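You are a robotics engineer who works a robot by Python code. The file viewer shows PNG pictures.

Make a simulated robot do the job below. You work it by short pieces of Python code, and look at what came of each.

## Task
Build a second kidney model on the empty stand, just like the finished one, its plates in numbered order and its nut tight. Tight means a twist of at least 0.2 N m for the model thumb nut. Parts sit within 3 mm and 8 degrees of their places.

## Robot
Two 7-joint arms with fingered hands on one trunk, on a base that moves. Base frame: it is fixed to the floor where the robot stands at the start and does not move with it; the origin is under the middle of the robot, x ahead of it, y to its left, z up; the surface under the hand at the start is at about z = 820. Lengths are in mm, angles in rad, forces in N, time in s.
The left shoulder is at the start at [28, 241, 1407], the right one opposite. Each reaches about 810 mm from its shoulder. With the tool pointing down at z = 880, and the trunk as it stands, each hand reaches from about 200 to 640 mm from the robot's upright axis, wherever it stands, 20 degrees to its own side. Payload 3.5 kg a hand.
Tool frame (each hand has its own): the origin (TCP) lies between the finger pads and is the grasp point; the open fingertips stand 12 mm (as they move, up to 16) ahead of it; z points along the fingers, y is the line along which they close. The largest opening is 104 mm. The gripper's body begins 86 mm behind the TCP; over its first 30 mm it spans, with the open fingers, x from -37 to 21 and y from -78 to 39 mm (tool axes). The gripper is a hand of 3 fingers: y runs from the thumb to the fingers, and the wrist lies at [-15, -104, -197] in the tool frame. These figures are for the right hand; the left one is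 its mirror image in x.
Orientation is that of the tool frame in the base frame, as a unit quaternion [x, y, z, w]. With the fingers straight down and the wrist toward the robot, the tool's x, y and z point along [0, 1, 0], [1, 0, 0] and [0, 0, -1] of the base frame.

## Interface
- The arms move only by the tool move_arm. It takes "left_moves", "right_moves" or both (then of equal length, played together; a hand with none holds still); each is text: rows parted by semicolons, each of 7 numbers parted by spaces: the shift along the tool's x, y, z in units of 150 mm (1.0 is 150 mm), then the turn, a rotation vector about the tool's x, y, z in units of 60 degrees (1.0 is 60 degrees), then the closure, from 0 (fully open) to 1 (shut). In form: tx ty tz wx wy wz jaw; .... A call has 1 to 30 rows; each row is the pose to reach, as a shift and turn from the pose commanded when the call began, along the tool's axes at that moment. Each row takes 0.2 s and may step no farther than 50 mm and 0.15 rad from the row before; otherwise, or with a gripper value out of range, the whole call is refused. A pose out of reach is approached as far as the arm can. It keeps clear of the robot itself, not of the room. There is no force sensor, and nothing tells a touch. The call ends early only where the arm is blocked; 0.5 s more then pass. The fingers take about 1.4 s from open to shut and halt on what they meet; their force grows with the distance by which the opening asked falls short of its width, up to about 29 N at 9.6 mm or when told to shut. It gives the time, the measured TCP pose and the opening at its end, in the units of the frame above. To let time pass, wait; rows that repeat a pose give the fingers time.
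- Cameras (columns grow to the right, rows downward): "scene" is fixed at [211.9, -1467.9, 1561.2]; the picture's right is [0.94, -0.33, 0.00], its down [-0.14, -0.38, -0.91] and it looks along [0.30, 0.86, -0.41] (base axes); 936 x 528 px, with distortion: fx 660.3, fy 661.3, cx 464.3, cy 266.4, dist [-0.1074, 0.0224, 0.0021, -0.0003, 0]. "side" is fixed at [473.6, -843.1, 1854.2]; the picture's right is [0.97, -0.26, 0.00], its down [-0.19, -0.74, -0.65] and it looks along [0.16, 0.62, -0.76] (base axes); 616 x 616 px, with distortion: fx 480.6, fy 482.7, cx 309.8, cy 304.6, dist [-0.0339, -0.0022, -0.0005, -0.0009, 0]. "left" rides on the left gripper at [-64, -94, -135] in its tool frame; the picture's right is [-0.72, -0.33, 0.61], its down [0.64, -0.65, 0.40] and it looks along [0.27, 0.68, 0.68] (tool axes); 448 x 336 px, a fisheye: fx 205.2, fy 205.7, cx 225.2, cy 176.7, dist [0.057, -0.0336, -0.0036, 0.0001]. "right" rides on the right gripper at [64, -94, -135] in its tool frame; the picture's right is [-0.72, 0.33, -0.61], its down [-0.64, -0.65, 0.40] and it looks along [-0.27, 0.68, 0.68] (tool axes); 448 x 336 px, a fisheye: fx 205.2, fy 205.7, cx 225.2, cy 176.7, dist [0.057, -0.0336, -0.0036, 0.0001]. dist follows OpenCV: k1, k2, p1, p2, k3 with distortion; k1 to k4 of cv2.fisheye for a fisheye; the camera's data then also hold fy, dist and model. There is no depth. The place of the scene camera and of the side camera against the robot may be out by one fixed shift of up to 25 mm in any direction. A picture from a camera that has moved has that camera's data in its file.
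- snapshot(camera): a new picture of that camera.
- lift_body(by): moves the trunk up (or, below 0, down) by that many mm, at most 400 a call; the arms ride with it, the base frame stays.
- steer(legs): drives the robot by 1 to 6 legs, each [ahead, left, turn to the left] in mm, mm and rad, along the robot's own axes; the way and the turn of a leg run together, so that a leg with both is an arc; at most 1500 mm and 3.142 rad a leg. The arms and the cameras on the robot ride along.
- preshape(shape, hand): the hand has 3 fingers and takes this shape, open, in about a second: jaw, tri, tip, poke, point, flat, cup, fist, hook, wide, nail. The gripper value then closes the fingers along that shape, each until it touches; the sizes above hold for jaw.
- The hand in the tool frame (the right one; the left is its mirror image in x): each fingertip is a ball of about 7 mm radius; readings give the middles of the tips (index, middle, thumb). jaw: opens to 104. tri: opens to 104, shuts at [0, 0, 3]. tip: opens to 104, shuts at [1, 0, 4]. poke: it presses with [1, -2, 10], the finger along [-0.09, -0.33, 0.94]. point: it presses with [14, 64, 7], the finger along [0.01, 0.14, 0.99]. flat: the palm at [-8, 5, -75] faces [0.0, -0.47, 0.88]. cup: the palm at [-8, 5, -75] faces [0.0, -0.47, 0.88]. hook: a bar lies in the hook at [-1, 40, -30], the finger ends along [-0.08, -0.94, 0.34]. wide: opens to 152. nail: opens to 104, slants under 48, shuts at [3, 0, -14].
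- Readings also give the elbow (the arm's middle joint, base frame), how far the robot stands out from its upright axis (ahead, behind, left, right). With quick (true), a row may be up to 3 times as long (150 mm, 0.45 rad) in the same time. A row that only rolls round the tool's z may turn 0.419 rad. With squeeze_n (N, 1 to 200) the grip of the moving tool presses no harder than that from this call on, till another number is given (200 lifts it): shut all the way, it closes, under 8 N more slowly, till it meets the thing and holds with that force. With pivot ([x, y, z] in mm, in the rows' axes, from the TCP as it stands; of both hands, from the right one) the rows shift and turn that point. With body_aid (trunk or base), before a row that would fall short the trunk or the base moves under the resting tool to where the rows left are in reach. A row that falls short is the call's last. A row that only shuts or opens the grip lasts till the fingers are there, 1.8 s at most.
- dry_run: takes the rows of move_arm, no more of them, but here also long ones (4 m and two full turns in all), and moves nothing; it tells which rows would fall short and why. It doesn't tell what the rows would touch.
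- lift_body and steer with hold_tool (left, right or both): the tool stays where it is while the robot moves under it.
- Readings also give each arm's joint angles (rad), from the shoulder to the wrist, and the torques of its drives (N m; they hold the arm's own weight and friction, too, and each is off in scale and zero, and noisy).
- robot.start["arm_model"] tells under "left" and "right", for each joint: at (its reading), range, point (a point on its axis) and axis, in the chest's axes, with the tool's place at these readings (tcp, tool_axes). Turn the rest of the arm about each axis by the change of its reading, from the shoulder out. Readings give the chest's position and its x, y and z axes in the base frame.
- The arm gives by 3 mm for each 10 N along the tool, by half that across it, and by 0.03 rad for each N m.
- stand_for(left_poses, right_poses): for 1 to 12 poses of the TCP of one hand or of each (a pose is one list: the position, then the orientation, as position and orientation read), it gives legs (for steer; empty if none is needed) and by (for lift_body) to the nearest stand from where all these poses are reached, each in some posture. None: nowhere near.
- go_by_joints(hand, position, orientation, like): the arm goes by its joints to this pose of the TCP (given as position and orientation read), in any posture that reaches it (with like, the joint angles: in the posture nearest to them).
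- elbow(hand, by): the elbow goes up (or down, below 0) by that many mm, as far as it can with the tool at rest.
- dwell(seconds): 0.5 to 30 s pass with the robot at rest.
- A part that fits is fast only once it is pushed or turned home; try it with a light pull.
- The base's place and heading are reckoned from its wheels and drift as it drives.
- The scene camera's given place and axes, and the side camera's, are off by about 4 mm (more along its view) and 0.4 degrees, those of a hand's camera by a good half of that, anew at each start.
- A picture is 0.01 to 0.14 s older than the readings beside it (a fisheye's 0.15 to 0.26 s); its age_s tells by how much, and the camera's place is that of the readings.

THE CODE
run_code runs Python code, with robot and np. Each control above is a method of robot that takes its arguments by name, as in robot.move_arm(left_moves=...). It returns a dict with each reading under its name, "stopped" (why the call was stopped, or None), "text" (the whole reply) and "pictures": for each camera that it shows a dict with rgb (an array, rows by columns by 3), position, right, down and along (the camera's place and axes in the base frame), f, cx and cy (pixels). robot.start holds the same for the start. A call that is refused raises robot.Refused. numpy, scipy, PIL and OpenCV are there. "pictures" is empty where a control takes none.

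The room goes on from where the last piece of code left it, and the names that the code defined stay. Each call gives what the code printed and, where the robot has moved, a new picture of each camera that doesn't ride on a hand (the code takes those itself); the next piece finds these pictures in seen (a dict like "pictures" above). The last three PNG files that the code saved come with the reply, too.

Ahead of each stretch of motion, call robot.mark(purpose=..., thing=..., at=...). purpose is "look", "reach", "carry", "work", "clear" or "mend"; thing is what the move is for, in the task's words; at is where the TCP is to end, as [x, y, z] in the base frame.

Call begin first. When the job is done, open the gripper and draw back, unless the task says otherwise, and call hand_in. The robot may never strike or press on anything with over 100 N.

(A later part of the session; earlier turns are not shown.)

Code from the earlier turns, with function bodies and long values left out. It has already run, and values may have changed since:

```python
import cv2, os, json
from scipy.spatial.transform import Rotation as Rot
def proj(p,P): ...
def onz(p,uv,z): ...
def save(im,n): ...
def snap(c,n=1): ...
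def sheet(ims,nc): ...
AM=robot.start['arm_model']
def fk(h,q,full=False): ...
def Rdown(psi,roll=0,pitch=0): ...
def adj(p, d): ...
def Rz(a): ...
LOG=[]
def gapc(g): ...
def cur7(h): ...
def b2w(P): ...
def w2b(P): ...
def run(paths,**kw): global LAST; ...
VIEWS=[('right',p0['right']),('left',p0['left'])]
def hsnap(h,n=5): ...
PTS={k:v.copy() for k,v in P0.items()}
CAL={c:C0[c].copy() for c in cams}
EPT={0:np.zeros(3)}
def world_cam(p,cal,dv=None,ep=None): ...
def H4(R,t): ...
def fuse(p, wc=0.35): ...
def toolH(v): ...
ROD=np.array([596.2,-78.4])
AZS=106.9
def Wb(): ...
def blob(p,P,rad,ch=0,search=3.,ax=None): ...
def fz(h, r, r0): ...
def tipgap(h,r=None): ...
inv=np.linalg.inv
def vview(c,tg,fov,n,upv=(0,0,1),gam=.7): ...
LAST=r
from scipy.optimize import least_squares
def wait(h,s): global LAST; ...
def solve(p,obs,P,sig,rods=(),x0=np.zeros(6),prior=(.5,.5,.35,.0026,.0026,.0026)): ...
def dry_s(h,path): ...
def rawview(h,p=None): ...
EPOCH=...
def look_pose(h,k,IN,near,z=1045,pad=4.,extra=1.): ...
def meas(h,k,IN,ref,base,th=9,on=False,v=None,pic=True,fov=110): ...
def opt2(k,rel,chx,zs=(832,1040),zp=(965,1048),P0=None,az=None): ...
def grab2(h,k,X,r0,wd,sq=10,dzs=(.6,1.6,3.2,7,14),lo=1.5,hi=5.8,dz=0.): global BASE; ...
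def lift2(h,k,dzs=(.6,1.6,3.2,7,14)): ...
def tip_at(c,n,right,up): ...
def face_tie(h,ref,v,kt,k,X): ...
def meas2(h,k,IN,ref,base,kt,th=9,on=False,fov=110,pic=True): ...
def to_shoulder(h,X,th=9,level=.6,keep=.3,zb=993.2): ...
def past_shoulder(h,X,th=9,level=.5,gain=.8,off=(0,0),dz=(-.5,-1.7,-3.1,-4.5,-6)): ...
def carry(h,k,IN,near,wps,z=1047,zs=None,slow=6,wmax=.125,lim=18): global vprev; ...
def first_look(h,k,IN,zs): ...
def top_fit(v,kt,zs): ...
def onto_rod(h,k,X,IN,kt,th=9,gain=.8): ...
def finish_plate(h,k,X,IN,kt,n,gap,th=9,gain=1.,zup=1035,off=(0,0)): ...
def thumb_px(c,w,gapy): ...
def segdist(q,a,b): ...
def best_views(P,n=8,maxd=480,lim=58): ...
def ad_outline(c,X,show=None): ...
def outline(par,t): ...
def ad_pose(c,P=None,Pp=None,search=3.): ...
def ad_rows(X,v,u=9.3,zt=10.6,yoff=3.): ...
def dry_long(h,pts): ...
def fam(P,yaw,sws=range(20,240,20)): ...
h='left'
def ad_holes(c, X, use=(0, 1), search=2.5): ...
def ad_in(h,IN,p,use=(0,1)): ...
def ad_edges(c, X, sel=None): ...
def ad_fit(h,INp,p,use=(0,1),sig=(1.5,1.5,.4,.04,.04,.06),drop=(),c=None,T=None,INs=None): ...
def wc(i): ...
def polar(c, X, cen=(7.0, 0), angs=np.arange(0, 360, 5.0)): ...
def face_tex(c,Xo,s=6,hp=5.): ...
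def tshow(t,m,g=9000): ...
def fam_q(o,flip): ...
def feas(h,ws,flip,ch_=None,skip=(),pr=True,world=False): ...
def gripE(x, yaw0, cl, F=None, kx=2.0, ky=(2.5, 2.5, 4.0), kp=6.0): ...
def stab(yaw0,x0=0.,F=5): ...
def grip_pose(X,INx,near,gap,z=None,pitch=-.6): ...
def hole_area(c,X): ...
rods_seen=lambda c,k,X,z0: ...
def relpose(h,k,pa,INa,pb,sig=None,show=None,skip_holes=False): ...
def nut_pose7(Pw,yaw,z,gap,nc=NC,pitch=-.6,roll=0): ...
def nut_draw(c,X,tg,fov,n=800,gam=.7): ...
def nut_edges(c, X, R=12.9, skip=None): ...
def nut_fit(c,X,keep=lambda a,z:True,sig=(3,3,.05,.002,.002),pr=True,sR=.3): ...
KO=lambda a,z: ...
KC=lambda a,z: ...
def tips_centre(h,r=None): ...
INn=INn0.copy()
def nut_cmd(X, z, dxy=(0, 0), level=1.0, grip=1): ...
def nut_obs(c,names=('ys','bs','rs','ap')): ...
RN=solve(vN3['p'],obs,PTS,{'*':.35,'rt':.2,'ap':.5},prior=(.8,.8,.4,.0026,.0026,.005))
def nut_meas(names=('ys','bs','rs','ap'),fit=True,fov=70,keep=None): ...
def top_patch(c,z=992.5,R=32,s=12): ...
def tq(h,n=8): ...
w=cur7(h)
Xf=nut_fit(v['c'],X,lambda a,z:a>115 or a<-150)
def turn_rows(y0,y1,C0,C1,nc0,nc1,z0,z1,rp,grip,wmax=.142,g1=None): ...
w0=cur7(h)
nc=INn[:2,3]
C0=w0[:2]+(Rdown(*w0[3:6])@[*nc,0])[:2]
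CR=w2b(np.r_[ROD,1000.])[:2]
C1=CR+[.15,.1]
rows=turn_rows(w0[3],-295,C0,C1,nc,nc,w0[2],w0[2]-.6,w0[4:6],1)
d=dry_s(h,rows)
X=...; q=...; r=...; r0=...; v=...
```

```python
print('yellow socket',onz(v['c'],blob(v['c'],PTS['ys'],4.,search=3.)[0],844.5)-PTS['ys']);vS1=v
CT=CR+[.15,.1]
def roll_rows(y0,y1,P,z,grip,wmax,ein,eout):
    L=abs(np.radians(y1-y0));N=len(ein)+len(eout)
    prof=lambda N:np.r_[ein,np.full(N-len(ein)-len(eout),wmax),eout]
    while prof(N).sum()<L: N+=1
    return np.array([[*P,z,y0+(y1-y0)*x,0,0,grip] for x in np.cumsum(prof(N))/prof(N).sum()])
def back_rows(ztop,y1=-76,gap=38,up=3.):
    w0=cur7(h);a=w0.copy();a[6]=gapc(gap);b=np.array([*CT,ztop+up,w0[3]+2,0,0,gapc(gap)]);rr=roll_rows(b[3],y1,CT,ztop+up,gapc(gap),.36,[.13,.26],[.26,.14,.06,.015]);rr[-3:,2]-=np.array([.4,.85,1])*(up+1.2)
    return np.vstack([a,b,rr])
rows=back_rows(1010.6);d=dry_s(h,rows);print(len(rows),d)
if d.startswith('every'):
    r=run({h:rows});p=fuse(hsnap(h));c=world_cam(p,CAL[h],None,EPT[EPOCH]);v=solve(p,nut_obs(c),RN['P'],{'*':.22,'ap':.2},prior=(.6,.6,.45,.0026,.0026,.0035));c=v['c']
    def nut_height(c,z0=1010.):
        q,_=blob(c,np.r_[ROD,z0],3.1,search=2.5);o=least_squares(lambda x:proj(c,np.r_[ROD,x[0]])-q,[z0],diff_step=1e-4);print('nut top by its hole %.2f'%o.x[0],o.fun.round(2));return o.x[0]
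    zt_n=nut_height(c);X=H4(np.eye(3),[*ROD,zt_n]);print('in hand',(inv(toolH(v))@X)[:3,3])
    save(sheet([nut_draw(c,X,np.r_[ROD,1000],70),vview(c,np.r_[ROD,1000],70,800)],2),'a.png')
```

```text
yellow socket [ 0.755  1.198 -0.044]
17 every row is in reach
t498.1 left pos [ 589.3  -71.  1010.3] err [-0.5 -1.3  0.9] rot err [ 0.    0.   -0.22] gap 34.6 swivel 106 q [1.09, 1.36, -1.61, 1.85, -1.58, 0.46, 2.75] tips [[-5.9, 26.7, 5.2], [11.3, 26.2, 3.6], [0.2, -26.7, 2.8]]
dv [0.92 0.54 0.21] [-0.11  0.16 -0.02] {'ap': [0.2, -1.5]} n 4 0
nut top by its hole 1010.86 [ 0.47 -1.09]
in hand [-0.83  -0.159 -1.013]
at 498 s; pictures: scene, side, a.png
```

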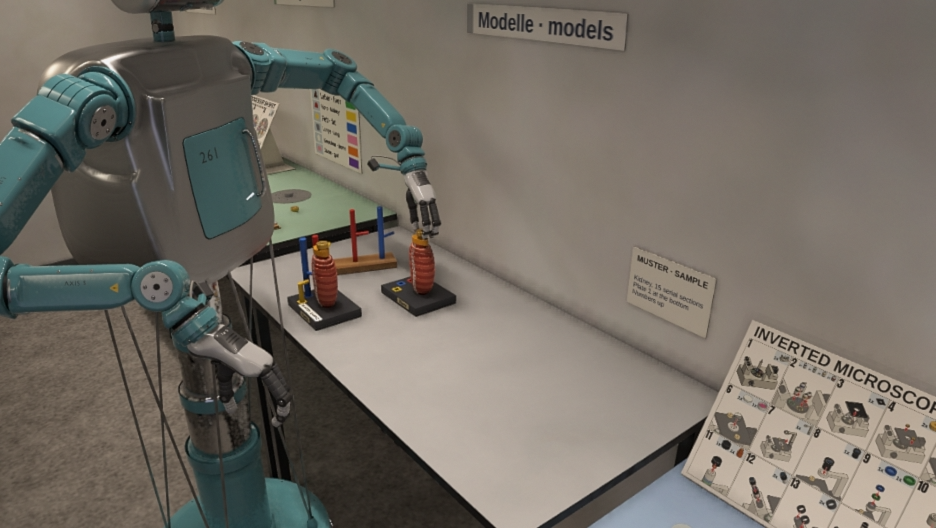

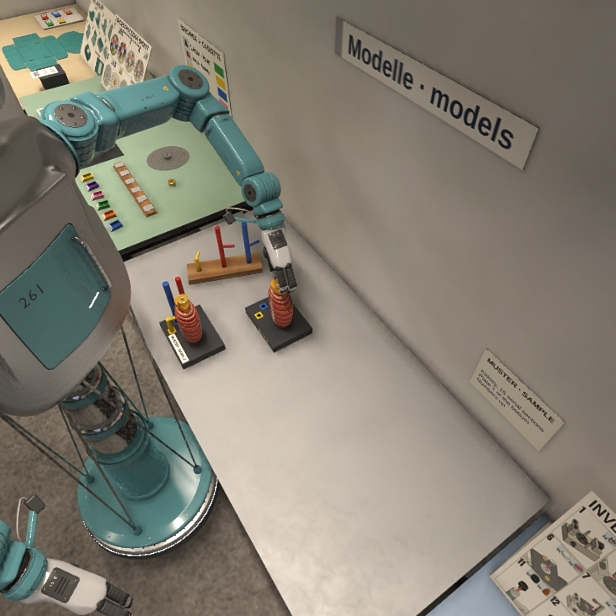

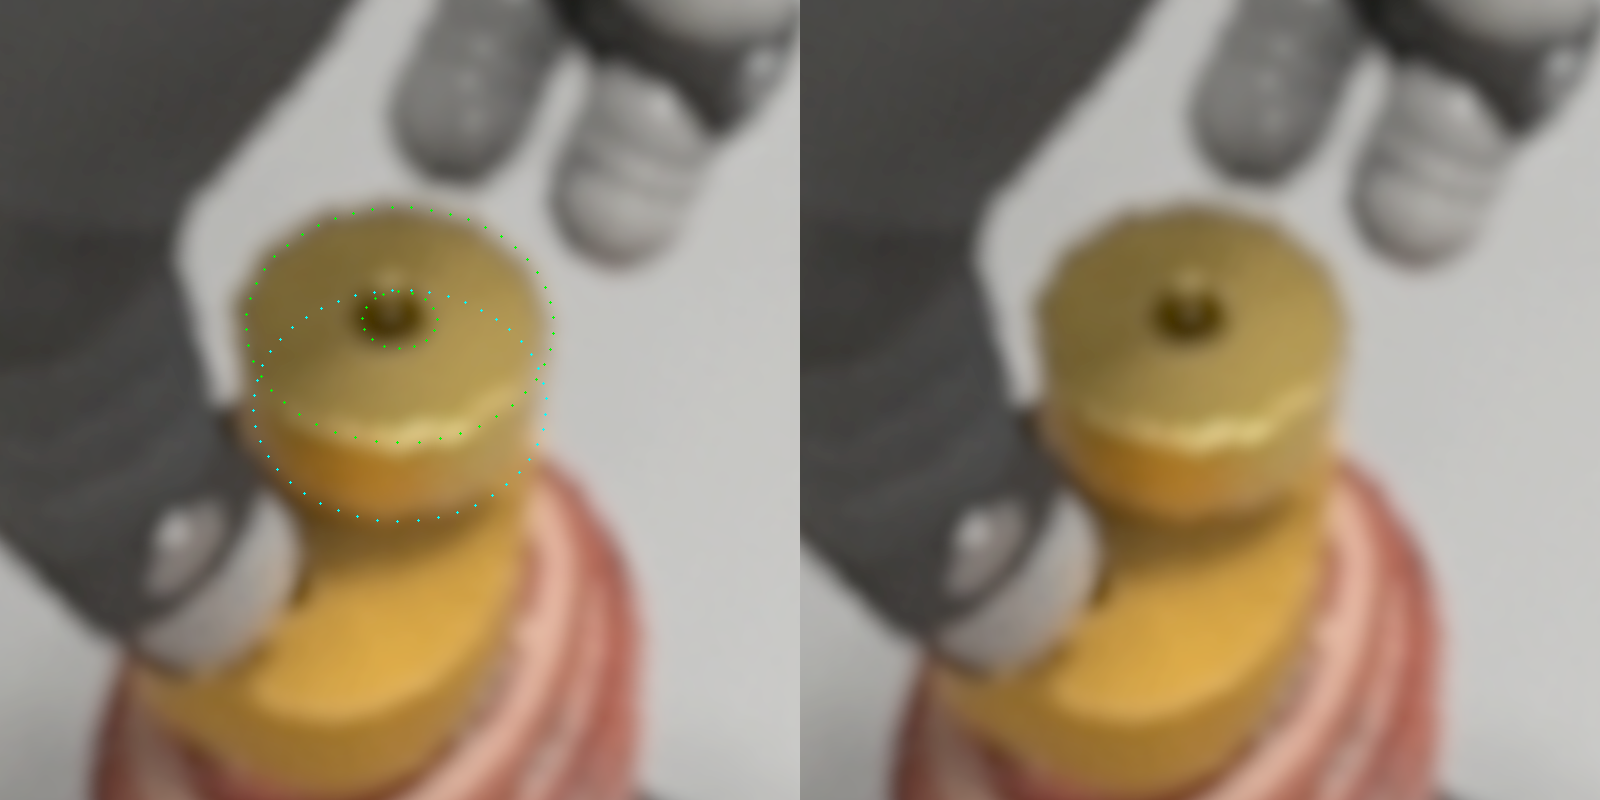

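```python
XAD=H4(Rz(np.radians(AZS)),[*ROD,992.5]);SELA={(i,0) for i in range(8,19)}
EA0=ad_edges(RN['c'],XAD,SELA)
def stand_cam(p):
    c=world_cam(p,CAL[p['hand']],None,EPT[EPOCH]);obs=nut_obs(c,('ys','bs','rs'));E=ad_edges(c,XAD,SELA);ks=[q for q in E if q in EA0 and E[q][4]>12];prior=np.array((.6,.6,.45,.0026,.0026,.0035));cam=lambda x:world_cam(p,CAL[p['hand']],x,EPT[EPOCH])
    P=np.array([(XAD@np.r_[E[q][0],1])[:3] for q in ks]);Q=np.array([E[q][1]-E[q][2]*EA0[q][3] for q in ks]);N=np.array([E[q][2] for q in ks])
    def res(x):
        c=cam(x);return np.r_[np.ravel([(proj(c,RN['P'][n])-q)/.22 for n,q in obs.items()]),((proj(c,P)-Q)*N).sum(1)/.3,x/prior]
    o=least_squares(res,np.zeros(6),x_scale=prior,loss='soft_l1',jac=lambda x:np.stack([(res(x+e*1e-2)-res(x-e*1e-2))/(2e-2*e.sum()) for e in np.diag(prior)],1));print('dv',o.x[:3].round(2),np.degrees(o.x[3:]).round(2),len(ks),len(obs),'rms %.2f'%o.fun[:-6].std());return dict(cam=p['hand'],p=p,c=cam(o.x),dv=o.x,obs=obs)
def nut_top(c,z0=1010.,arc=lambda a:a>125 or a<-150):
    z=z0
    for it in range(3):
        X=H4(np.eye(3),[*ROD,z]);E=nut_edges(c,X);ks=[q for q in E if arc(q[0]) and q[1]==-.5];P=np.array([E[q][0] for q in ks])+X[:3,3];N=np.array([E[q][2] for q in ks]);e=np.array([E[q][3] for q in ks]);a=np.r_[ROD,z]-c['position'];rt=np.cross(a,[0,0,1]);rt/=np.linalg.norm(rt)
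        A=np.stack([((proj(c,P+d*.2)-proj(c,P))*N).sum(1)/.2 for d in(np.array([0,0,1.]),rt)],1);s=np.linalg.lstsq(A,e,rcond=None)[0];z+=s[0]
    print('nut top %.2f (sideways %.2f)'%(z,s[1]));return z
for i in range(len(VIEWS)-5,len(VIEWS)):
    p_=VIEWS[i][1]
    if abs(np.degrees(np.arctan2(p_['tool'][1,1],p_['tool'][0,1]))+76)<5: u=stand_cam(p_);print(i,'tool z %.1f'%toolH(u)[2,3]);nut_top(u['c'],p_['tool'][2,3]+1.5)
```

```text
dv [ 0.35 -0.41  0.5 ] [0.11 0.07 0.03] 7 3 rms 0.40
279 tool z 1014.3
nut top 1016.43 (sideways -0.83)
dv [ 0.38 -0.7   0.42] [0.07 0.08 0.05] 7 3 rms 0.44
280 tool z 1011.9
nut top 1013.79 (sideways -0.91)
dv [ 0.63 -0.91  0.36] [0.03 0.05 0.02] 7 3 rms 0.36
281 tool z 1009.1
nut top 1011.67 (sideways -0.29)
dv [0.31 0.01 0.08] [ 0.01  0.04 -0.09] 7 3 rms 0.38
283 tool z 1009.8
nut top 1010.79 (sideways -0.18)
at 498 s; pictures: none, as the robot has not moved
```

```python
def nut_cycle(ztop,y1=-295,back=True,sq=5,dz=.9):
    w0=cur7(h);a=w0.copy();a[6]=1;r=run({h:np.array([a])},squeeze_n=sq);r=wait(h,.5) if tipgap(h)>23.5 else r
    c_,R_=tips_centre(h);print('tips centre',c_,R_)
    rows=turn_rows(w0[3],y1,w0[:2],CT,(0,0),(0,0),w0[2],w0[2]-dz,(0,0),1);d=dry_s(h,rows)
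    if not d.startswith('every'): print(d);return
    r=run({h:rows});print(LAST[h+'_joint torques'],tips_centre(h));ve=rawview(h)
    ims=[vview(ve['c'],np.r_[ROD,1000],70,800)]
    if back:
        rows=back_rows(ztop-dz);d=dry_s(h,rows)
        if not d.startswith('every'): print(d);return
        r=run({h:rows});u=stand_cam(fuse(hsnap(h)));zt=nut_top(u['c'],ztop-dz);print('in hand',(inv(toolH(u))@[*ROD,zt,1])[:3].round(2));ims.append(vview(u['c'],np.r_[ROD,1000],70,800));save(sheet(ims,2),'a.png');return zt
    save(sheet(ims,2),'a.png')
zt_n=nut_cycle(1010.6)
```

```text
t499.2 left pos [ 589.7  -71.7 1009.6] err [-0.1 -2.   0.2] rot err [ 0.01 -0.11 -0.45] gap 18.5 swivel 106 q [1.09, 1.36, -1.61, 1.85, -1.58, 0.46, 2.74] tips [[-6.3, 15.6, 4.3], [11.1, 15.3, 4.2], [-0.1, -20.0, 3.2]]
tips centre [ 2.1 -1.3] 18.9
t505.4 left pos [ 590.7  -69.  1008.6] err [0.9 0.7 0.1] rot err [ 0.06 -0.25 -0.07] gap 16.9 swivel 105 q [1.42, 0.81, -1.96, 1.79, -2.05, 1.72, -0.32] tips [[-5.4, 16.2, 5.8], [10.9, 15.9, 3.8], [0.2, -18.6, 3.2]]
[7.57, 0.63, 3.86, 3.73, 0.41, -0.02, -0.25] (array([ 2.4, -0.4]), np.float64(18.4))
t510.2 left pos [ 589.7  -69.4 1009.1] err [-0.1  0.3  0.6] rot err [ 0.14 -0.21 -0.22] gap 35.4 swivel 105 q [1.06, 1.36, -1.59, 1.85, -1.6, 0.46, 2.76] tips [[-5.8, 26.2, 4.6], [10.2, 26.4, 4.1], [0.1, -26.5, 3.8]]
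dv [ 0.72 -0.51  0.45] [0.04 0.16 0.07] 7 3 rms 0.54
nut top 1010.30 (sideways -0.16)
in hand [-0.05 -0.25 -1.32]
at 510 s; pictures: scene, side, a.png
```

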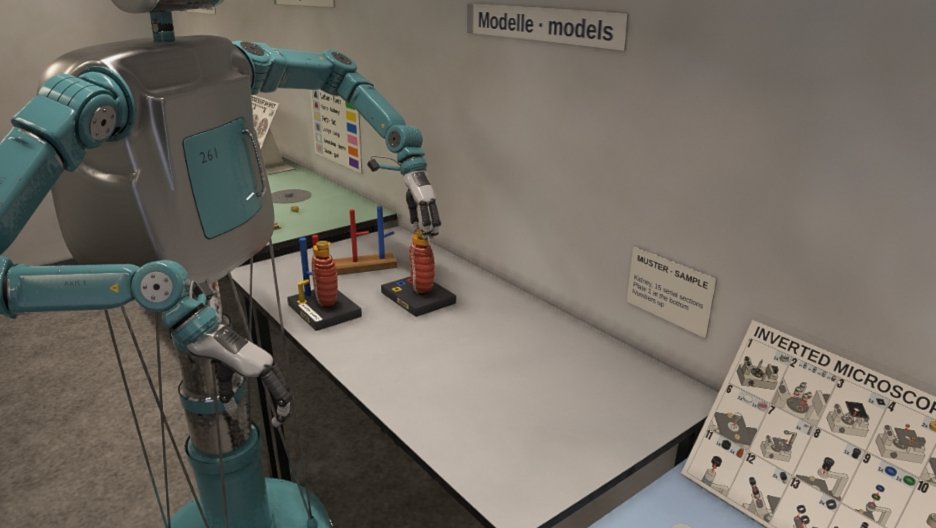

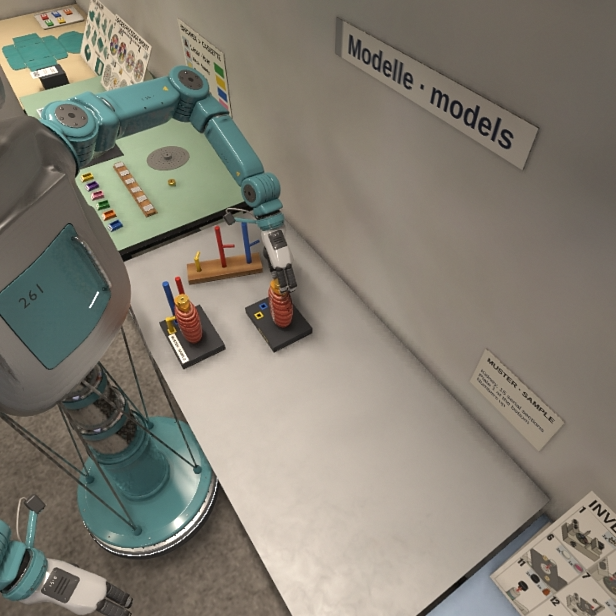

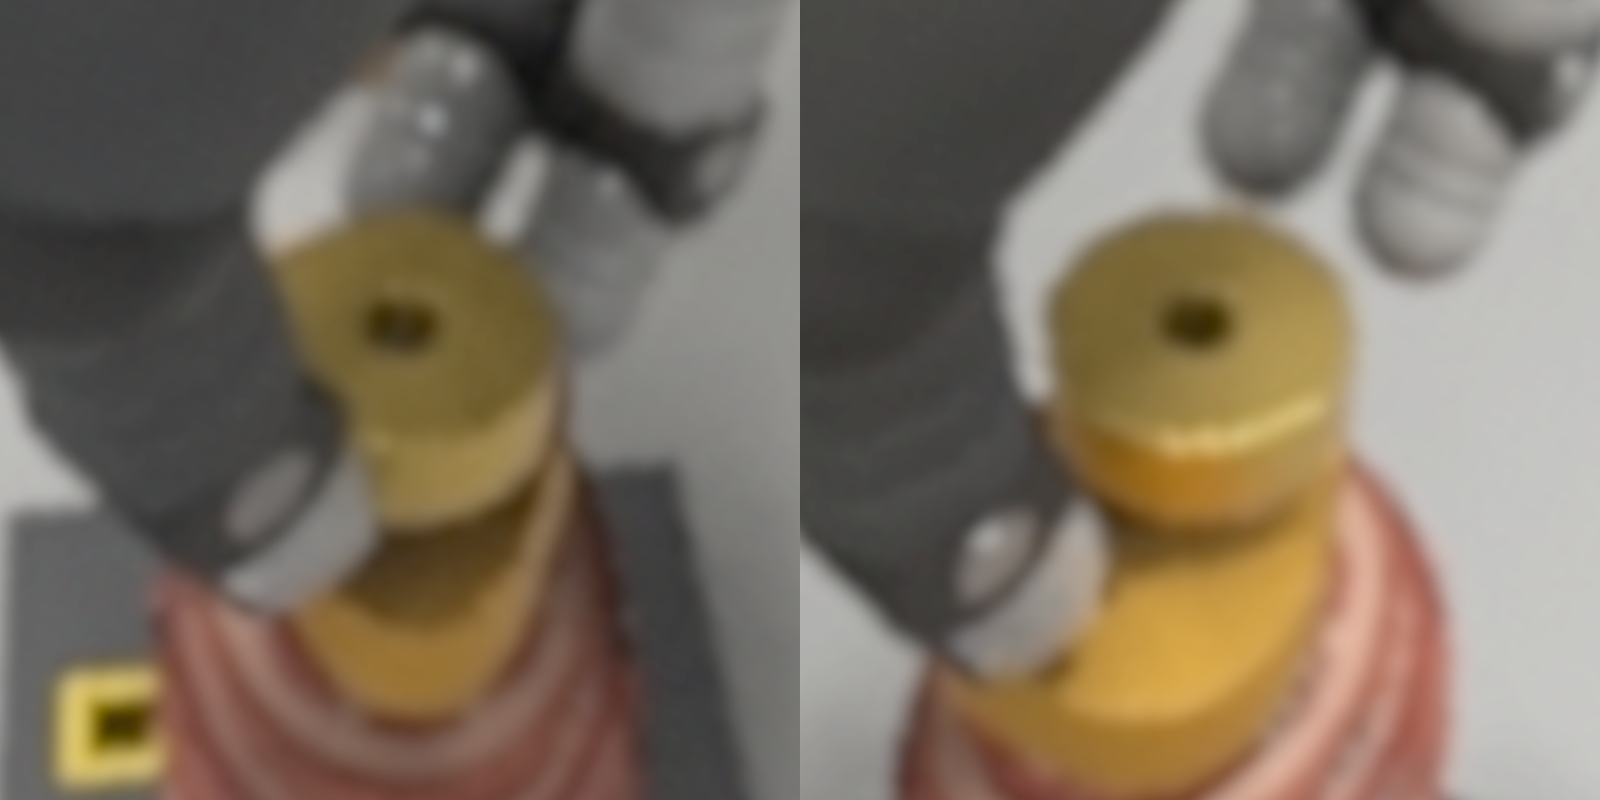

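```python
def hole_in_hand(p,zt):
    c=world_cam(p,CAL[h],None,EPT[EPOCH]);T=Wb()@p['tool'];q,_=blob(c,np.r_[ROD,zt],3.1,search=3.);return (inv(T)@np.r_[onz(c,q,zt),1])[:3].round(2),(onz(c,q,zt)[:2]-ROD).round(2)
for i,zt in((-5,1011.1),(-4,1010.3),(-3,1010.3),(-2,1009.7),(-1,1009.7)):
    p_=VIEWS[i][1];print(i,'yaw %.0f'%np.degrees(np.arctan2(p_['tool'][1,1],p_['tool'][0,1])),hole_in_hand(p_,zt),'cmd',(b2w(p_['cmd'][0])-[*ROD,zt]).round(2))
ends=[l[1] for l in LOG if abs(l[1]['left_joint angles'][6]+.32)<.05][-2:];print(fz(h,ends[1],ends[0]))
for l in LOG[-9:]: print(l[1]['time_s'],l[1]['left_joint angles'],l[1]['left_joint torques'])
```

```text
-5 yaw -76 (array([-2.11, -0.45, -2.35]), array([-0.75,  1.22])) cmd [ 2.14  1.05 -3.  ]
-4 yaw 65 (array([-2.03, -0.2 , -2.79]), array([ 0.16, -0.12])) cmd [-1.28  1.28 -2.8 ]
-3 yaw -76 (array([ 0.2 , -0.43, -0.56]), array([0.06, 0.01])) cmd [ 0.15  0.1  -0.9 ]
-2 yaw 65 (array([ 0.99, -0.28, -0.81]), array([-0.03,  0.06])) cmd [ 0.15  0.1  -1.2 ]
-1 yaw -76 (array([ 0.21, -0.31, -1.17]), array([-0.36,  0.61])) cmd [ 0.15  0.1  -1.2 ]
[ 3.6  1.1 -0.3]
484.5 [0.209, 1.243, -0.548, 1.85, -1.709, 0.721, 2.688] [4.23, 7.78, 4.58, 3.31, 0.27, -0.49, -0.11]
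485.3 [0.211, 1.237, -0.55, 1.845, -1.714, 0.723, 2.686] [4.35, 7.62, 4.76, 3.47, 0.19, -0.7, -0.08]
486.2 [0.208, 1.234, -0.553, 1.841, -1.717, 0.716, 2.683] [3.99, 8.47, 4.62, 4.06, 0.16, -0.5, 0.01]
487.3 [0.206, 1.229, -0.553, 1.834, -1.716, 0.714, 2.676] [3.87, 8.68, 4.43, 2.77, -0.03, -0.01, -0.1]
493.4 [1.375, 0.808, -1.911, 1.796, -2.079, 1.754, -0.321] [7.84, 1.35, 4.04, 2.35, -0.28, 0.3, -0.1]
498.1 [1.086, 1.363, -1.613, 1.852, -1.581, 0.461, 2.747] [5.49, 4.49, 4.58, 2.76, 0.13, -0.74, 0.01]
499.2 [1.086, 1.363, -1.613, 1.85, -1.581, 0.461, 2.744] [5.02, 4.46, 4.51, 1.57, 0.06, -0.36, -0.08]
505.4 [1.419, 0.806, -1.955, 1.792, -2.047, 1.717, -0.321] [7.57, 0.63, 3.86, 3.73, 0.41, -0.02, -0.25]
510.2 [1.061, 1.363, -1.588, 1.852, -1.599, 0.463, 2.759] [4.89, 4.76, 4.63, 2.74, 0.21, -0.79, -0.07]
at 510 s; pictures: none, as the robot has not moved
```

```python
NCC=np.array([1.2,-.3])
def back_rows(ztop,y1=-76,gap=38,up=3.):
    w0=cur7(h);a=w0.copy();a[6]=gapc(gap);b=np.array([*CT,ztop+up,w0[3]+2,0,0,gapc(gap)]);rr=roll_rows(b[3],y1,CT,ztop+up,gapc(gap),.36,[.13,.26],[.26,.14,.06,.015]);f=np.array([.4,.85,1]);rr[-3:,2]-=f*(up+1.2);rr[-3:,:2]-=f[:,None]*(Rdown(y1)@[*NCC,0])[:2]
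    return np.vstack([a,b,rr])
def nut_cycle(ztop,y1=-295,back=True,sq=5,dz=.65):
    w0=cur7(h);a=w0.copy();a[6]=1;r=run({h:np.array([a])},squeeze_n=sq);r=wait(h,.5) if tipgap(h)>23.5 else r
    print('tips centre',tips_centre(h));C0=w0[:2]+(Rdown(*w0[3:6])@[*NCC,0])[:2]
    rows=turn_rows(w0[3],y1,C0,CT,NCC,NCC,w0[2],w0[2]-dz,(0,0),1);d=dry_s(h,rows)
    if not d.startswith('every'): print(d);return
    r=run({h:rows});print(LAST[h+'_joint torques'],tips_centre(h));ve=rawview(h);print(hole_in_hand(ve['p'],ztop-dz))
    SH.append(vview(ve['c'],np.r_[ROD,1000],70,600))
    if back:
        rows=back_rows(ztop-dz);d=dry_s(h,rows)
        if not d.startswith('every'): print(d);return
        r=run({h:rows});u=stand_cam(fuse(hsnap(h)));zt=nut_top(u['c'],ztop-dz);print('in hand',(inv(toolH(u))@[*ROD,zt,1])[:3].round(2));SH.append(vview(u['c'],np.r_[ROD,1000],70,600));return zt
SH=[];z1=nut_cycle(1009.9)
if z1 and 1010.3-z1>.3: z2=nut_cycle(z1-.4)
save(sheet(SH,2),'a.png')
```

```text
t511.5 left pos [ 589.6  -69.7 1009.2] err [-0.2  0.   0.7] rot err [ 0.03 -0.23 -0.22] gap 17.4 swivel 105 q [1.06, 1.36, -1.59, 1.85, -1.6, 0.46, 2.76] tips [[-6.4, 16.9, 4.9], [10.8, 15.6, 3.6], [0.0, -20.4, 3.2]]
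tips centre (array([ 0.9, -1. ]), np.float64(19.4))
t517.6 left pos [ 592.4  -69.7 1007.4] err [ 1.3  0.3 -0.5] rot err [ 0.4  -0.32 -0.07] gap 19.0 swivel 105 q [1.41, 0.8, -1.95, 1.78, -2.05, 1.72, -0.32] tips [[-6.3, 15.1, 5.1], [11.2, 14.6, 4.5], [0.1, -18.4, 3.3]]
[8.28, 1.06, 4.19, 2.86, -0.09, 0.3, -0.17] (array([ 2. , -0.7]), np.float64(17.8))
(array([ 1.66, -0.2 , -1.34]), array([0.26, 0.51]))
t522.1 left pos [ 589.2  -69.5 1007.6] err [ 0.4  0.8 -0.4] rot err [ 0.26 -0.2  -0.33] gap 39.0 swivel 106 q [1.1, 1.36, -1.64, 1.85, -1.59, 0.45, 2.76] tips [[-7.4, 26.2, 4.3], [10.7, 26.0, 4.1], [0.3, -26.6, 2.6]]
dv [-0.08 -0.61  0.21] [ 0.11  0.02 -0.11] 7 3 rms 0.59
nut top 1009.39 (sideways -0.24)
in hand [ 1.19 -0.5  -1.39]
t523.4 left pos [ 589.2  -69.7 1007.6] err [ 0.4  0.6 -0.4] rot err [ 0.14 -0.21 -0.33] gap 20.9 swivel 106 q [1.1, 1.36, -1.64, 1.85, -1.59, 0.45, 2.75] tips [[-6.7, 15.3, 3.8], [10.6, 14.9, 3.9], [0.2, -20.8, 2.8]]
tips centre (array([ 1.6, -1.8]), np.float64(19.0))
t529.6 left pos [ 590.4  -68.9 1007.3] err [-0.7  1.1 -0.1] rot err [-0.11  0.02 -0.18] gap 19.6 swivel 106 q [1.43, 0.8, -1.97, 1.79, -2.04, 1.7, -0.32] tips [[-6.0, 17.1, 4.5], [10.6, 14.9, 3.9], [-1.3, -18.9, 2.7]]
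[8.3, 1.19, 4.55, 1.12, -0.51, 0.6, 0.08] (array([ 0.1, -0.4]), np.float64(18.5))
(array([ 0.71, -0.39, -1.26]), array([-0.02,  0.1 ]))
t534.3 left pos [ 587.8  -71.7 1006. ] err [-1.  -1.4 -1.1] rot err [ 0.23  0.03 -0.45] gap 35.6 swivel 106 q [1.09, 1.36, -1.62, 1.85, -1.6, 0.46, 2.76] tips [[-5.9, 26.2, 3.6], [10.7, 25.5, 4.1], [-0.4, -26.6, 3.0]]
dv [0.13 0.06 0.11] [ 0.09 -0.   -0.06] 7 3 rms 0.24
nut top 1008.53 (sideways 0.01)
in hand [ 1.88 -0.47 -1.72]
at 534 s; pictures: scene, side, a.png
```

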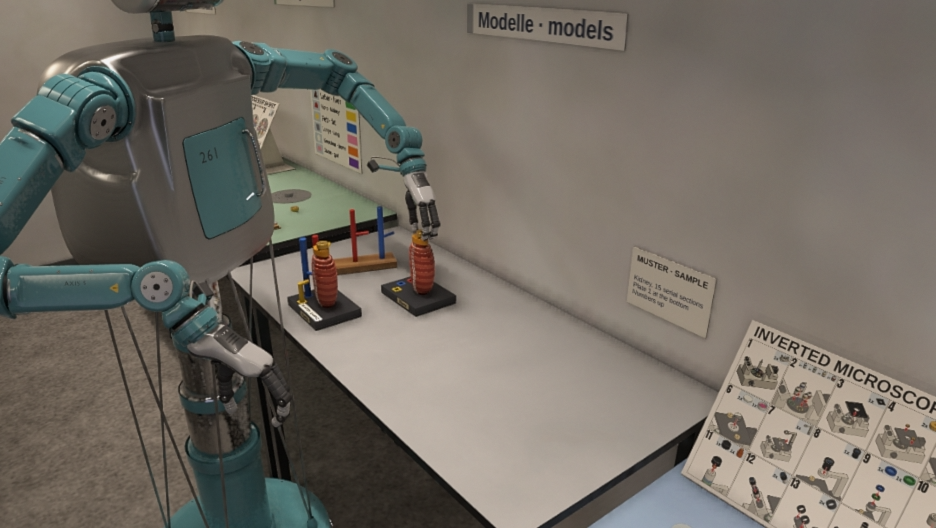

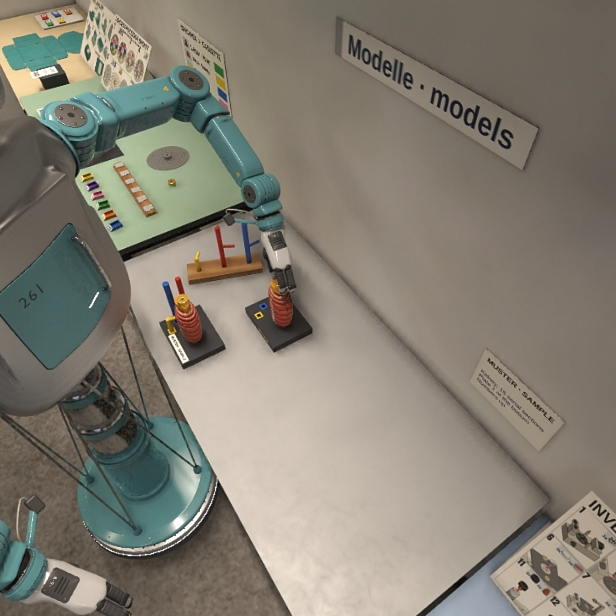

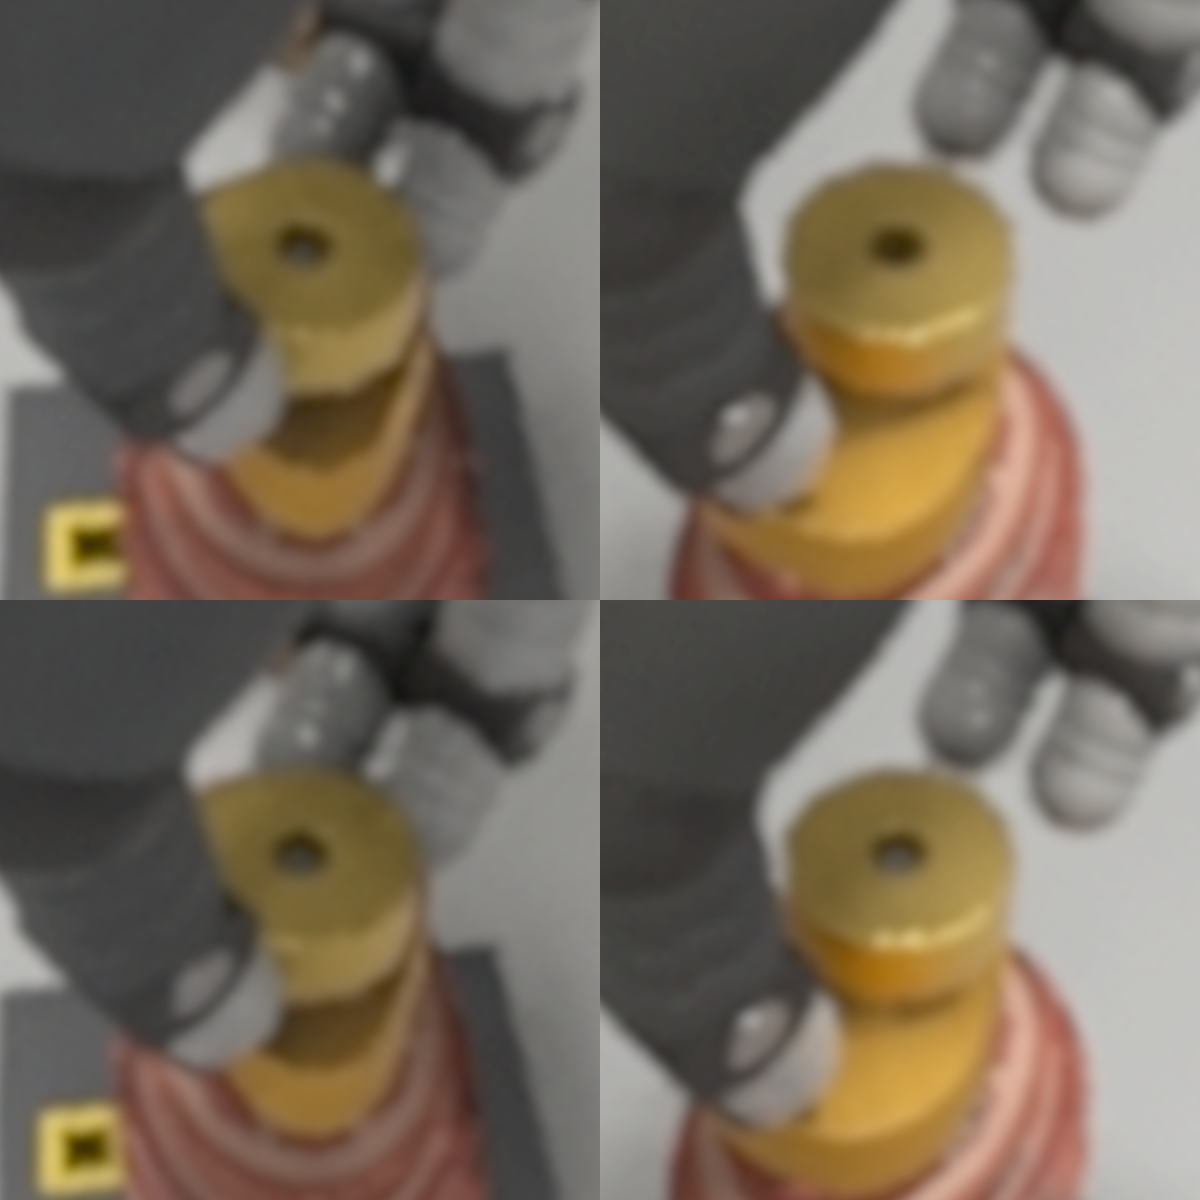

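```python
SH=[];z3=nut_cycle(1008.2,dz=.5);save(sheet(SH,2),'a.png')
```

```text
t535.7 left pos [ 587.1  -69.6 1006.1] err [-1.7  0.7 -1. ] rot err [ 0.34  0.04 -0.45] gap 19.1 swivel 106 q [1.09, 1.36, -1.62, 1.85, -1.59, 0.46, 2.76] tips [[-5.6, 16.7, 4.4], [12.1, 18.1, 3.5], [0.0, -18.3, 3.7]]
tips centre (array([4.6, 0.4]), np.float64(19.2))
t541.8 left pos [ 592.4  -71.1 1005.7] err [ 1.3 -1.1 -0.9] rot err [-0.2   0.16  0.04] gap 20.7 swivel 105 q [1.42, 0.8, -1.96, 1.78, -2.04, 1.7, -0.32] tips [[-5.5, 16.0, 4.8], [10.3, 17.9, 3.5], [0.2, -17.7, 2.7]]
[7.69, 1.29, 3.4, 3.47, 0.74, 0.92, -0.28] (array([4.4, 0.3]), np.float64(18.5))
(array([ 3.08,  1.04, -1.56]), array([-0.02,  1.06]))
t546.7 left pos [ 589.6  -71.6 1005.9] err [ 0.8 -1.3 -0.6] rot err [ 0.01 -0.11  0.01] gap 35.8 swivel 106 q [1.06, 1.36, -1.6, 1.85, -1.6, 0.45, 2.76] tips [[-6.4, 25.4, 3.3], [11.6, 26.0, 3.6], [-0.6, -27.1, 3.3]]
dv [-0.02 -0.24 -0.03] [-0.05 -0.02  0.05] 7 3 rms 0.26
nut top 1008.31 (sideways 0.26)
in hand [ 1.28 -0.7  -2.19]
at 547 s; pictures: scene, side, a.png
```

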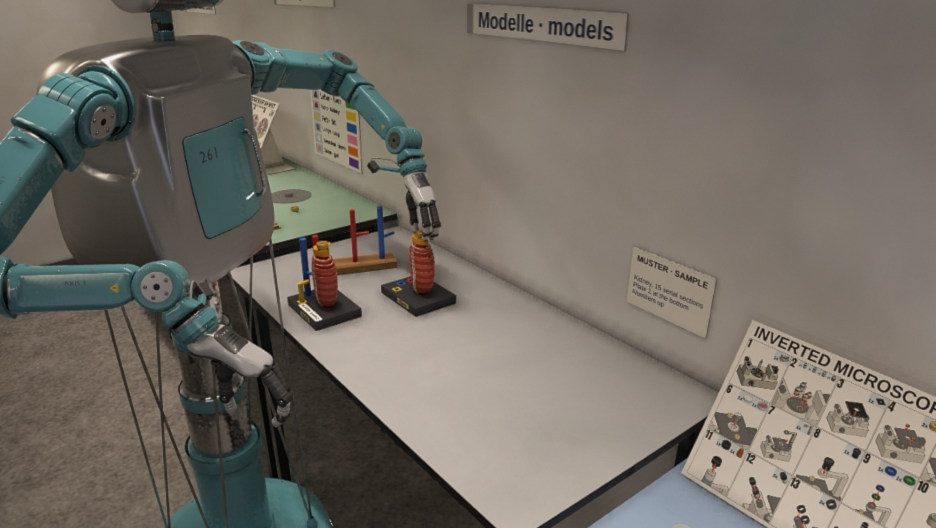

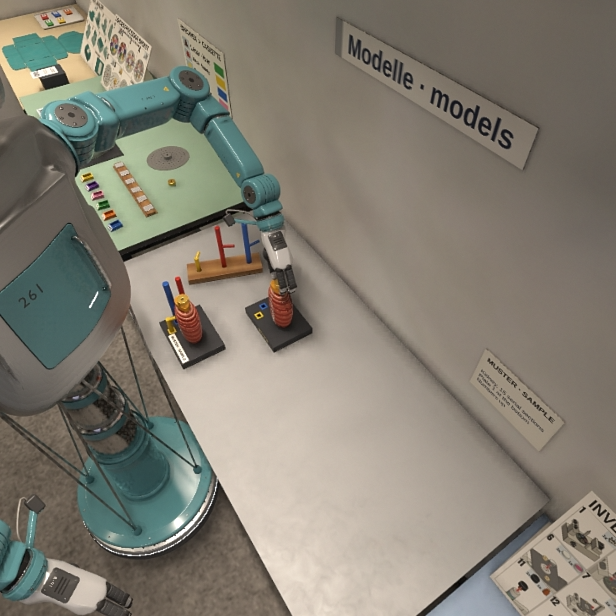

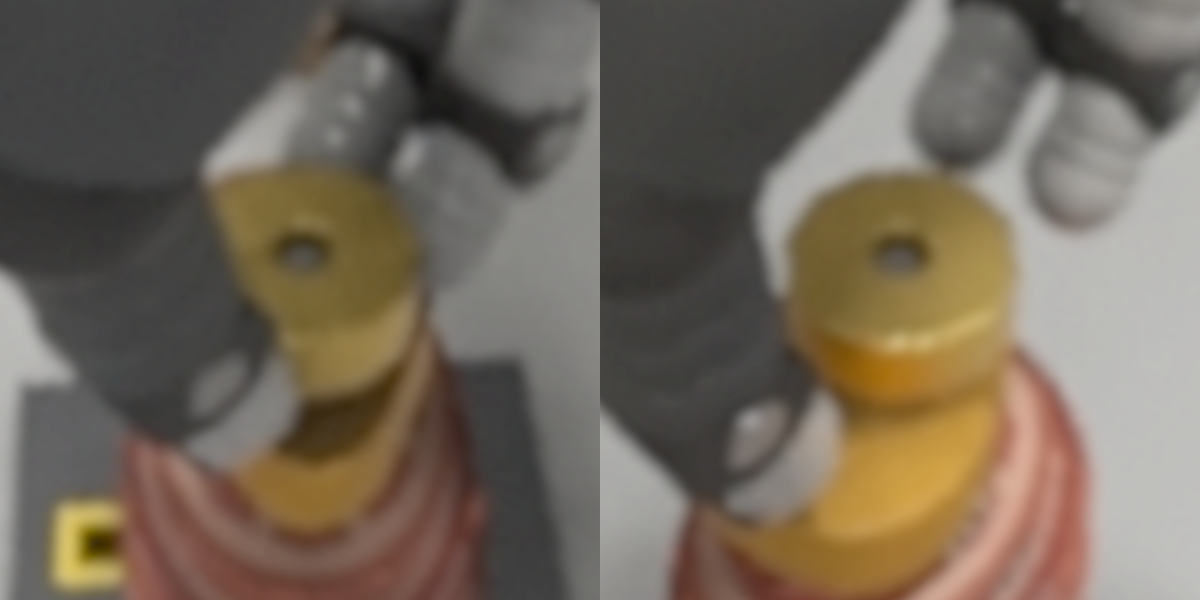

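```python
Rr=np.array([l[1]['right_joint torques'] for l in LOG[-40:]]);print('noise at rest',Rr.std(0).round(3))
def wrench_J(h,r):
    ch=np.array(r['chest axes']).T;P,T,pts,ax=fk(h,r[h+'_joint angles'],True);return np.c_[np.cross(ax,P-pts)/1000@ch.T,ax@ch.T]
Jw=wrench_J(h,LAST);print(Jw.round(2))
for sgj in(Rr.std(0)+.01,np.array([.35,.35,.3,.45,.15,.2,.07])):
    A=np.vstack([Jw/sgj[:,None],np.diag(1/np.array([8,8,6,.06,.06,5]))]);print(np.sqrt(np.diag(np.linalg.inv(A.T@A))).round(2))
cs={nm:adj(snap(nm,9),CAL[nm]) for nm in('scene','side')};SR=PTS['snut'][:2]
u=stand_cam(fuse(hsnap(h,9)))
save(sheet([vview(wc(2),np.r_[SR,1000],50,600),vview(u['c'],np.r_[ROD,1000],50,600),vview(wc(65),np.r_[SR,1000],50,600),vview(cs['scene'],np.r_[SR,995],70,600),vview(cs['scene'],np.r_[ROD,995],70,600),vview(cs['side'],np.r_[ROD,995],70,600)],3),'a.png')
```

```text
noise at rest [0.124 0.174 0.097 0.092 0.017 0.019 0.013]
[[ 0.32 -0.21  0.36 -0.55 -0.84  0.  ]
 [ 0.2   0.47  0.05  0.43 -0.28  0.86]
 [ 0.29 -0.22  0.34 -0.69 -0.72  0.11]
 [-0.36 -0.27  0.1  -0.45  0.3  -0.84]
 [-0.11 -0.07  0.03 -0.37  0.8   0.48]
 [-0.12  0.16 -0.09  0.83  0.51 -0.22]
 [-0.03 -0.02  0.01 -0.15  0.58  0.8 ]]
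[0.28 0.32 0.4  0.05 0.05 0.05]
[0.86 0.75 1.22 0.06 0.06 0.1 ]
dv [-0.01 -0.23 -0.03] [-0.06 -0.02  0.05] 7 3 rms 0.27
at 547 s; pictures: a.png
```

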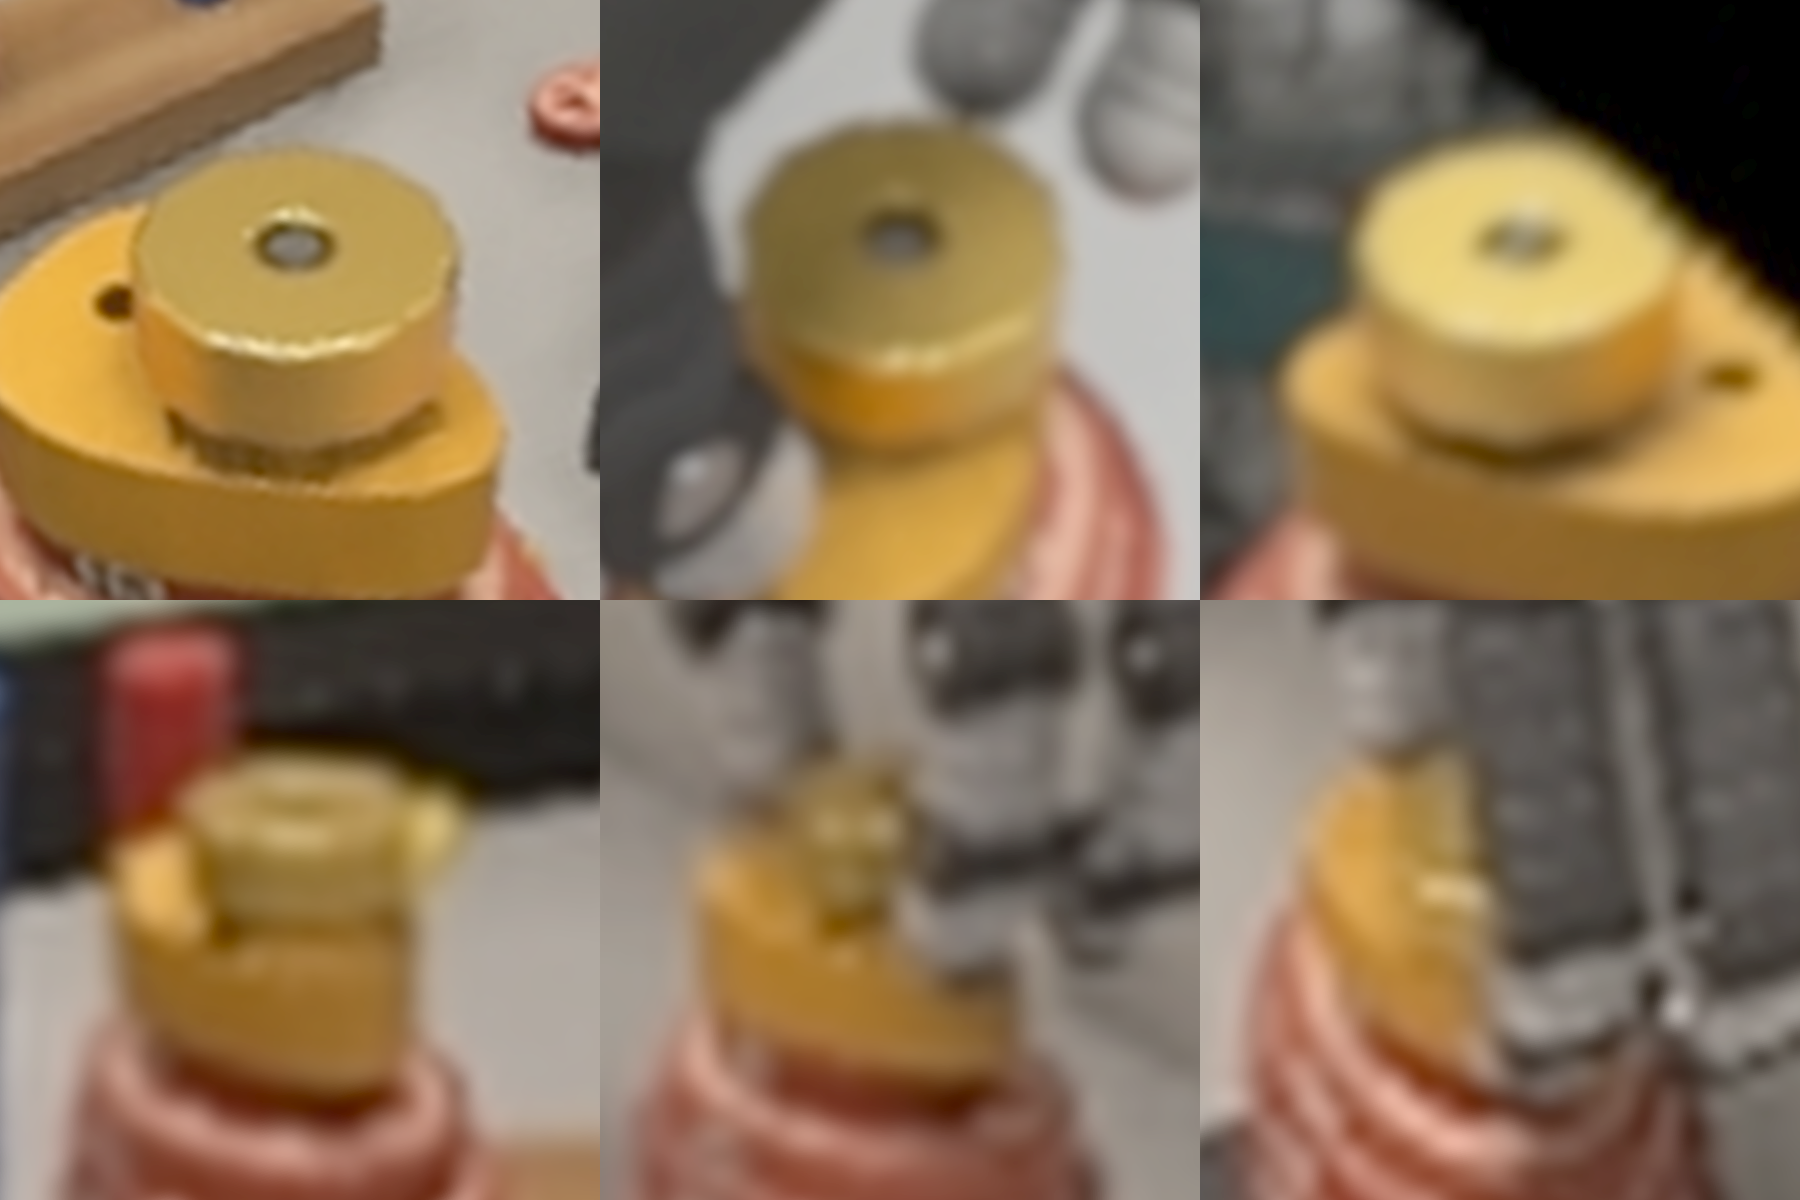

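```python
def grav_feats(h,r):
    ch=np.array(r['chest axes']).T;g=ch.T@[0,0,-1.];m=AM[h];q=r[h+'_joint angles'];R=np.eye(3);Rs=[];P,T,pts,ax=fk(h,q,True)
    for i in range(7):
        a=np.array(m['axis'][i]);a=a/np.linalg.norm(a);R=R@Rot.from_rotvec(a*(q[i]-m['at'][i])).as_matrix();Rs.append(R)
    return [np.r_[1,np.concatenate([np.cross(Rs[j].T,g)@ax[i] for j in range(i,7)])] for i in range(7)]
dat=[]
for i,(cm,r_) in enumerate(LOG):
    if i and np.abs(np.array(r_['left_joint angles'])-LOG[i-1][1]['left_joint angles']).max()>.004 and 'left_joint torques' in r_: dat.append(r_)
Fs=[grav_feats('left',r_) for r_ in dat];GW=[];GS=[]
for j in range(7):
    A=np.array([f[j] for f in Fs]);y=np.array([r_['left_joint torques'][j] for r_ in dat]);w=np.ones(len(y))
    for it in range(8):
        x=np.linalg.solve(A.T@(A*w[:,None])+1e-3*np.eye(A.shape[1]),A.T@(w*y));e=y-A@x;s=1.48*np.median(np.abs(e));w=1/(1+(e/2/s)**2)
    GW.append(x);GS.append(s)
GS=np.array(GS);print(len(dat),GS.round(3))
def tau_res(r): return np.array(r['left_joint torques'])-[f@x for f,x in zip(grav_feats('left',r),GW)]
def wrench(r,r0=None,sg=None):
    # wrench that the hand puts on the thing (base axes); clockwise from above is negative z
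    dt=tau_res(r)-(tau_res(r0) if r0 else 0);sg=GS if sg is None else sg;A=np.vstack([wrench_J('left',r)/sg[:,None],np.diag(1/np.array([8,8,6,.06,.06,5]))]);return np.linalg.lstsq(A,np.r_[dt/sg,np.zeros(6)],rcond=None)[0].round(2)
for l in LOG[-19:]: print(l[1]['time_s'],'%.0f'%l[1]['left_finger_gap'],tau_res(l[1]).round(2),wrench(l[1]))
```

```text
183 [0.357 0.327 0.202 0.477 0.12  0.17  0.054]
483.3 18 [-0.1  -0.29  0.11  0.09  0.1  -0.24 -0.02] [ 0.2  -1.   -0.27 -0.01 -0.   -0.03]
484.5 18 [-0.21 -0.07 -0.23 -0.44  0.    0.17 -0.07] [-0.1   0.28 -0.48 -0.    0.01 -0.07]
485.3 18 [-0.1  -0.21 -0.04 -0.31 -0.08 -0.04 -0.04] [ 0.65 -0.48 -0.97 -0.    0.   -0.02]
486.2 18 [-0.45  0.64 -0.17  0.25 -0.11  0.16  0.05] [-0.53  1.51  0.41  0.   -0.01  0.08]
487.3 19 [-0.57  0.85 -0.35 -1.07 -0.3   0.65 -0.06] [-0.1   2.95 -0.22  0.01  0.01 -0.01]
493.4 18 [-0.06 -0.03 -0.03  0.07 -0.02 -0.46 -0.06] [ 0.43 -0.72 -1.53 -0.01  0.01 -0.06]
498.1 35 [ 0.37  0.23 -0.08  0.26 -0.06 -0.1   0.05] [ 0.11  0.13  0.15 -0.   -0.01  0.07]
499.2 18 [-0.1   0.19 -0.15 -0.92 -0.12  0.27 -0.04] [ 0.72  0.61 -0.79  0.01  0.01 -0.  ]
505.4 17 [-0.41 -0.63 -0.21  1.64  0.67 -0.76 -0.21] [-2.99 -1.35 -0.99 -0.03  0.02 -0.1 ]
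510.2 35 [-0.21  0.33 -0.03  0.21  0.03 -0.15 -0.03] [-0.14  0.34  0.28 -0.01 -0.01 -0.01]
511.5 17 [ 0.1   0.52 -0.22 -0.25 -0.14  0.25  0.  ] [0.08 1.19 0.2  0.01 0.   0.02]
517.6 19 [ 0.29 -0.22  0.13  0.75  0.17 -0.44 -0.13] [-0.87 -0.9  -0.01 -0.02  0.02 -0.11]
522.1 39 [-0.33 -0.07 -0.14  0.23 -0.01 -0.17  0.04] [ 0.16 -0.53 -0.93 -0.01 -0.01  0.06]
523.4 21 [-0.16 -0.   -0.1  -0.31  0.04  0.06 -0.03] [ 0.02  0.1  -0.29 -0.    0.   -0.02]
529.6 20 [ 0.32 -0.05  0.51 -0.95 -0.26 -0.13  0.12] [ 1.48 -0.9  -0.36  0.    0.01  0.11]
534.3 36 [-0.3   0.16 -0.11  0.14  0.   -0.16  0.01] [ 0.14 -0.09 -0.5  -0.01 -0.01  0.04]
535.7 19 [ 0.3  -0.26  0.67  0.25  0.11 -0.62 -0.01] [ 0.77 -1.45  0.29 -0.02 -0.01  0.01]
541.8 21 [-0.34  0.05 -0.66  1.42  0.99  0.19 -0.24] [-4.65  1.4   2.31 -0.01  0.01 -0.09]
546.7 36 [ 0.42  0.22  0.37  0.35 -0.04  0.05  0.05] [-0.29  0.48  1.6   0.01 -0.    0.03]
at 547 s; pictures: none, as the robot has not moved
```

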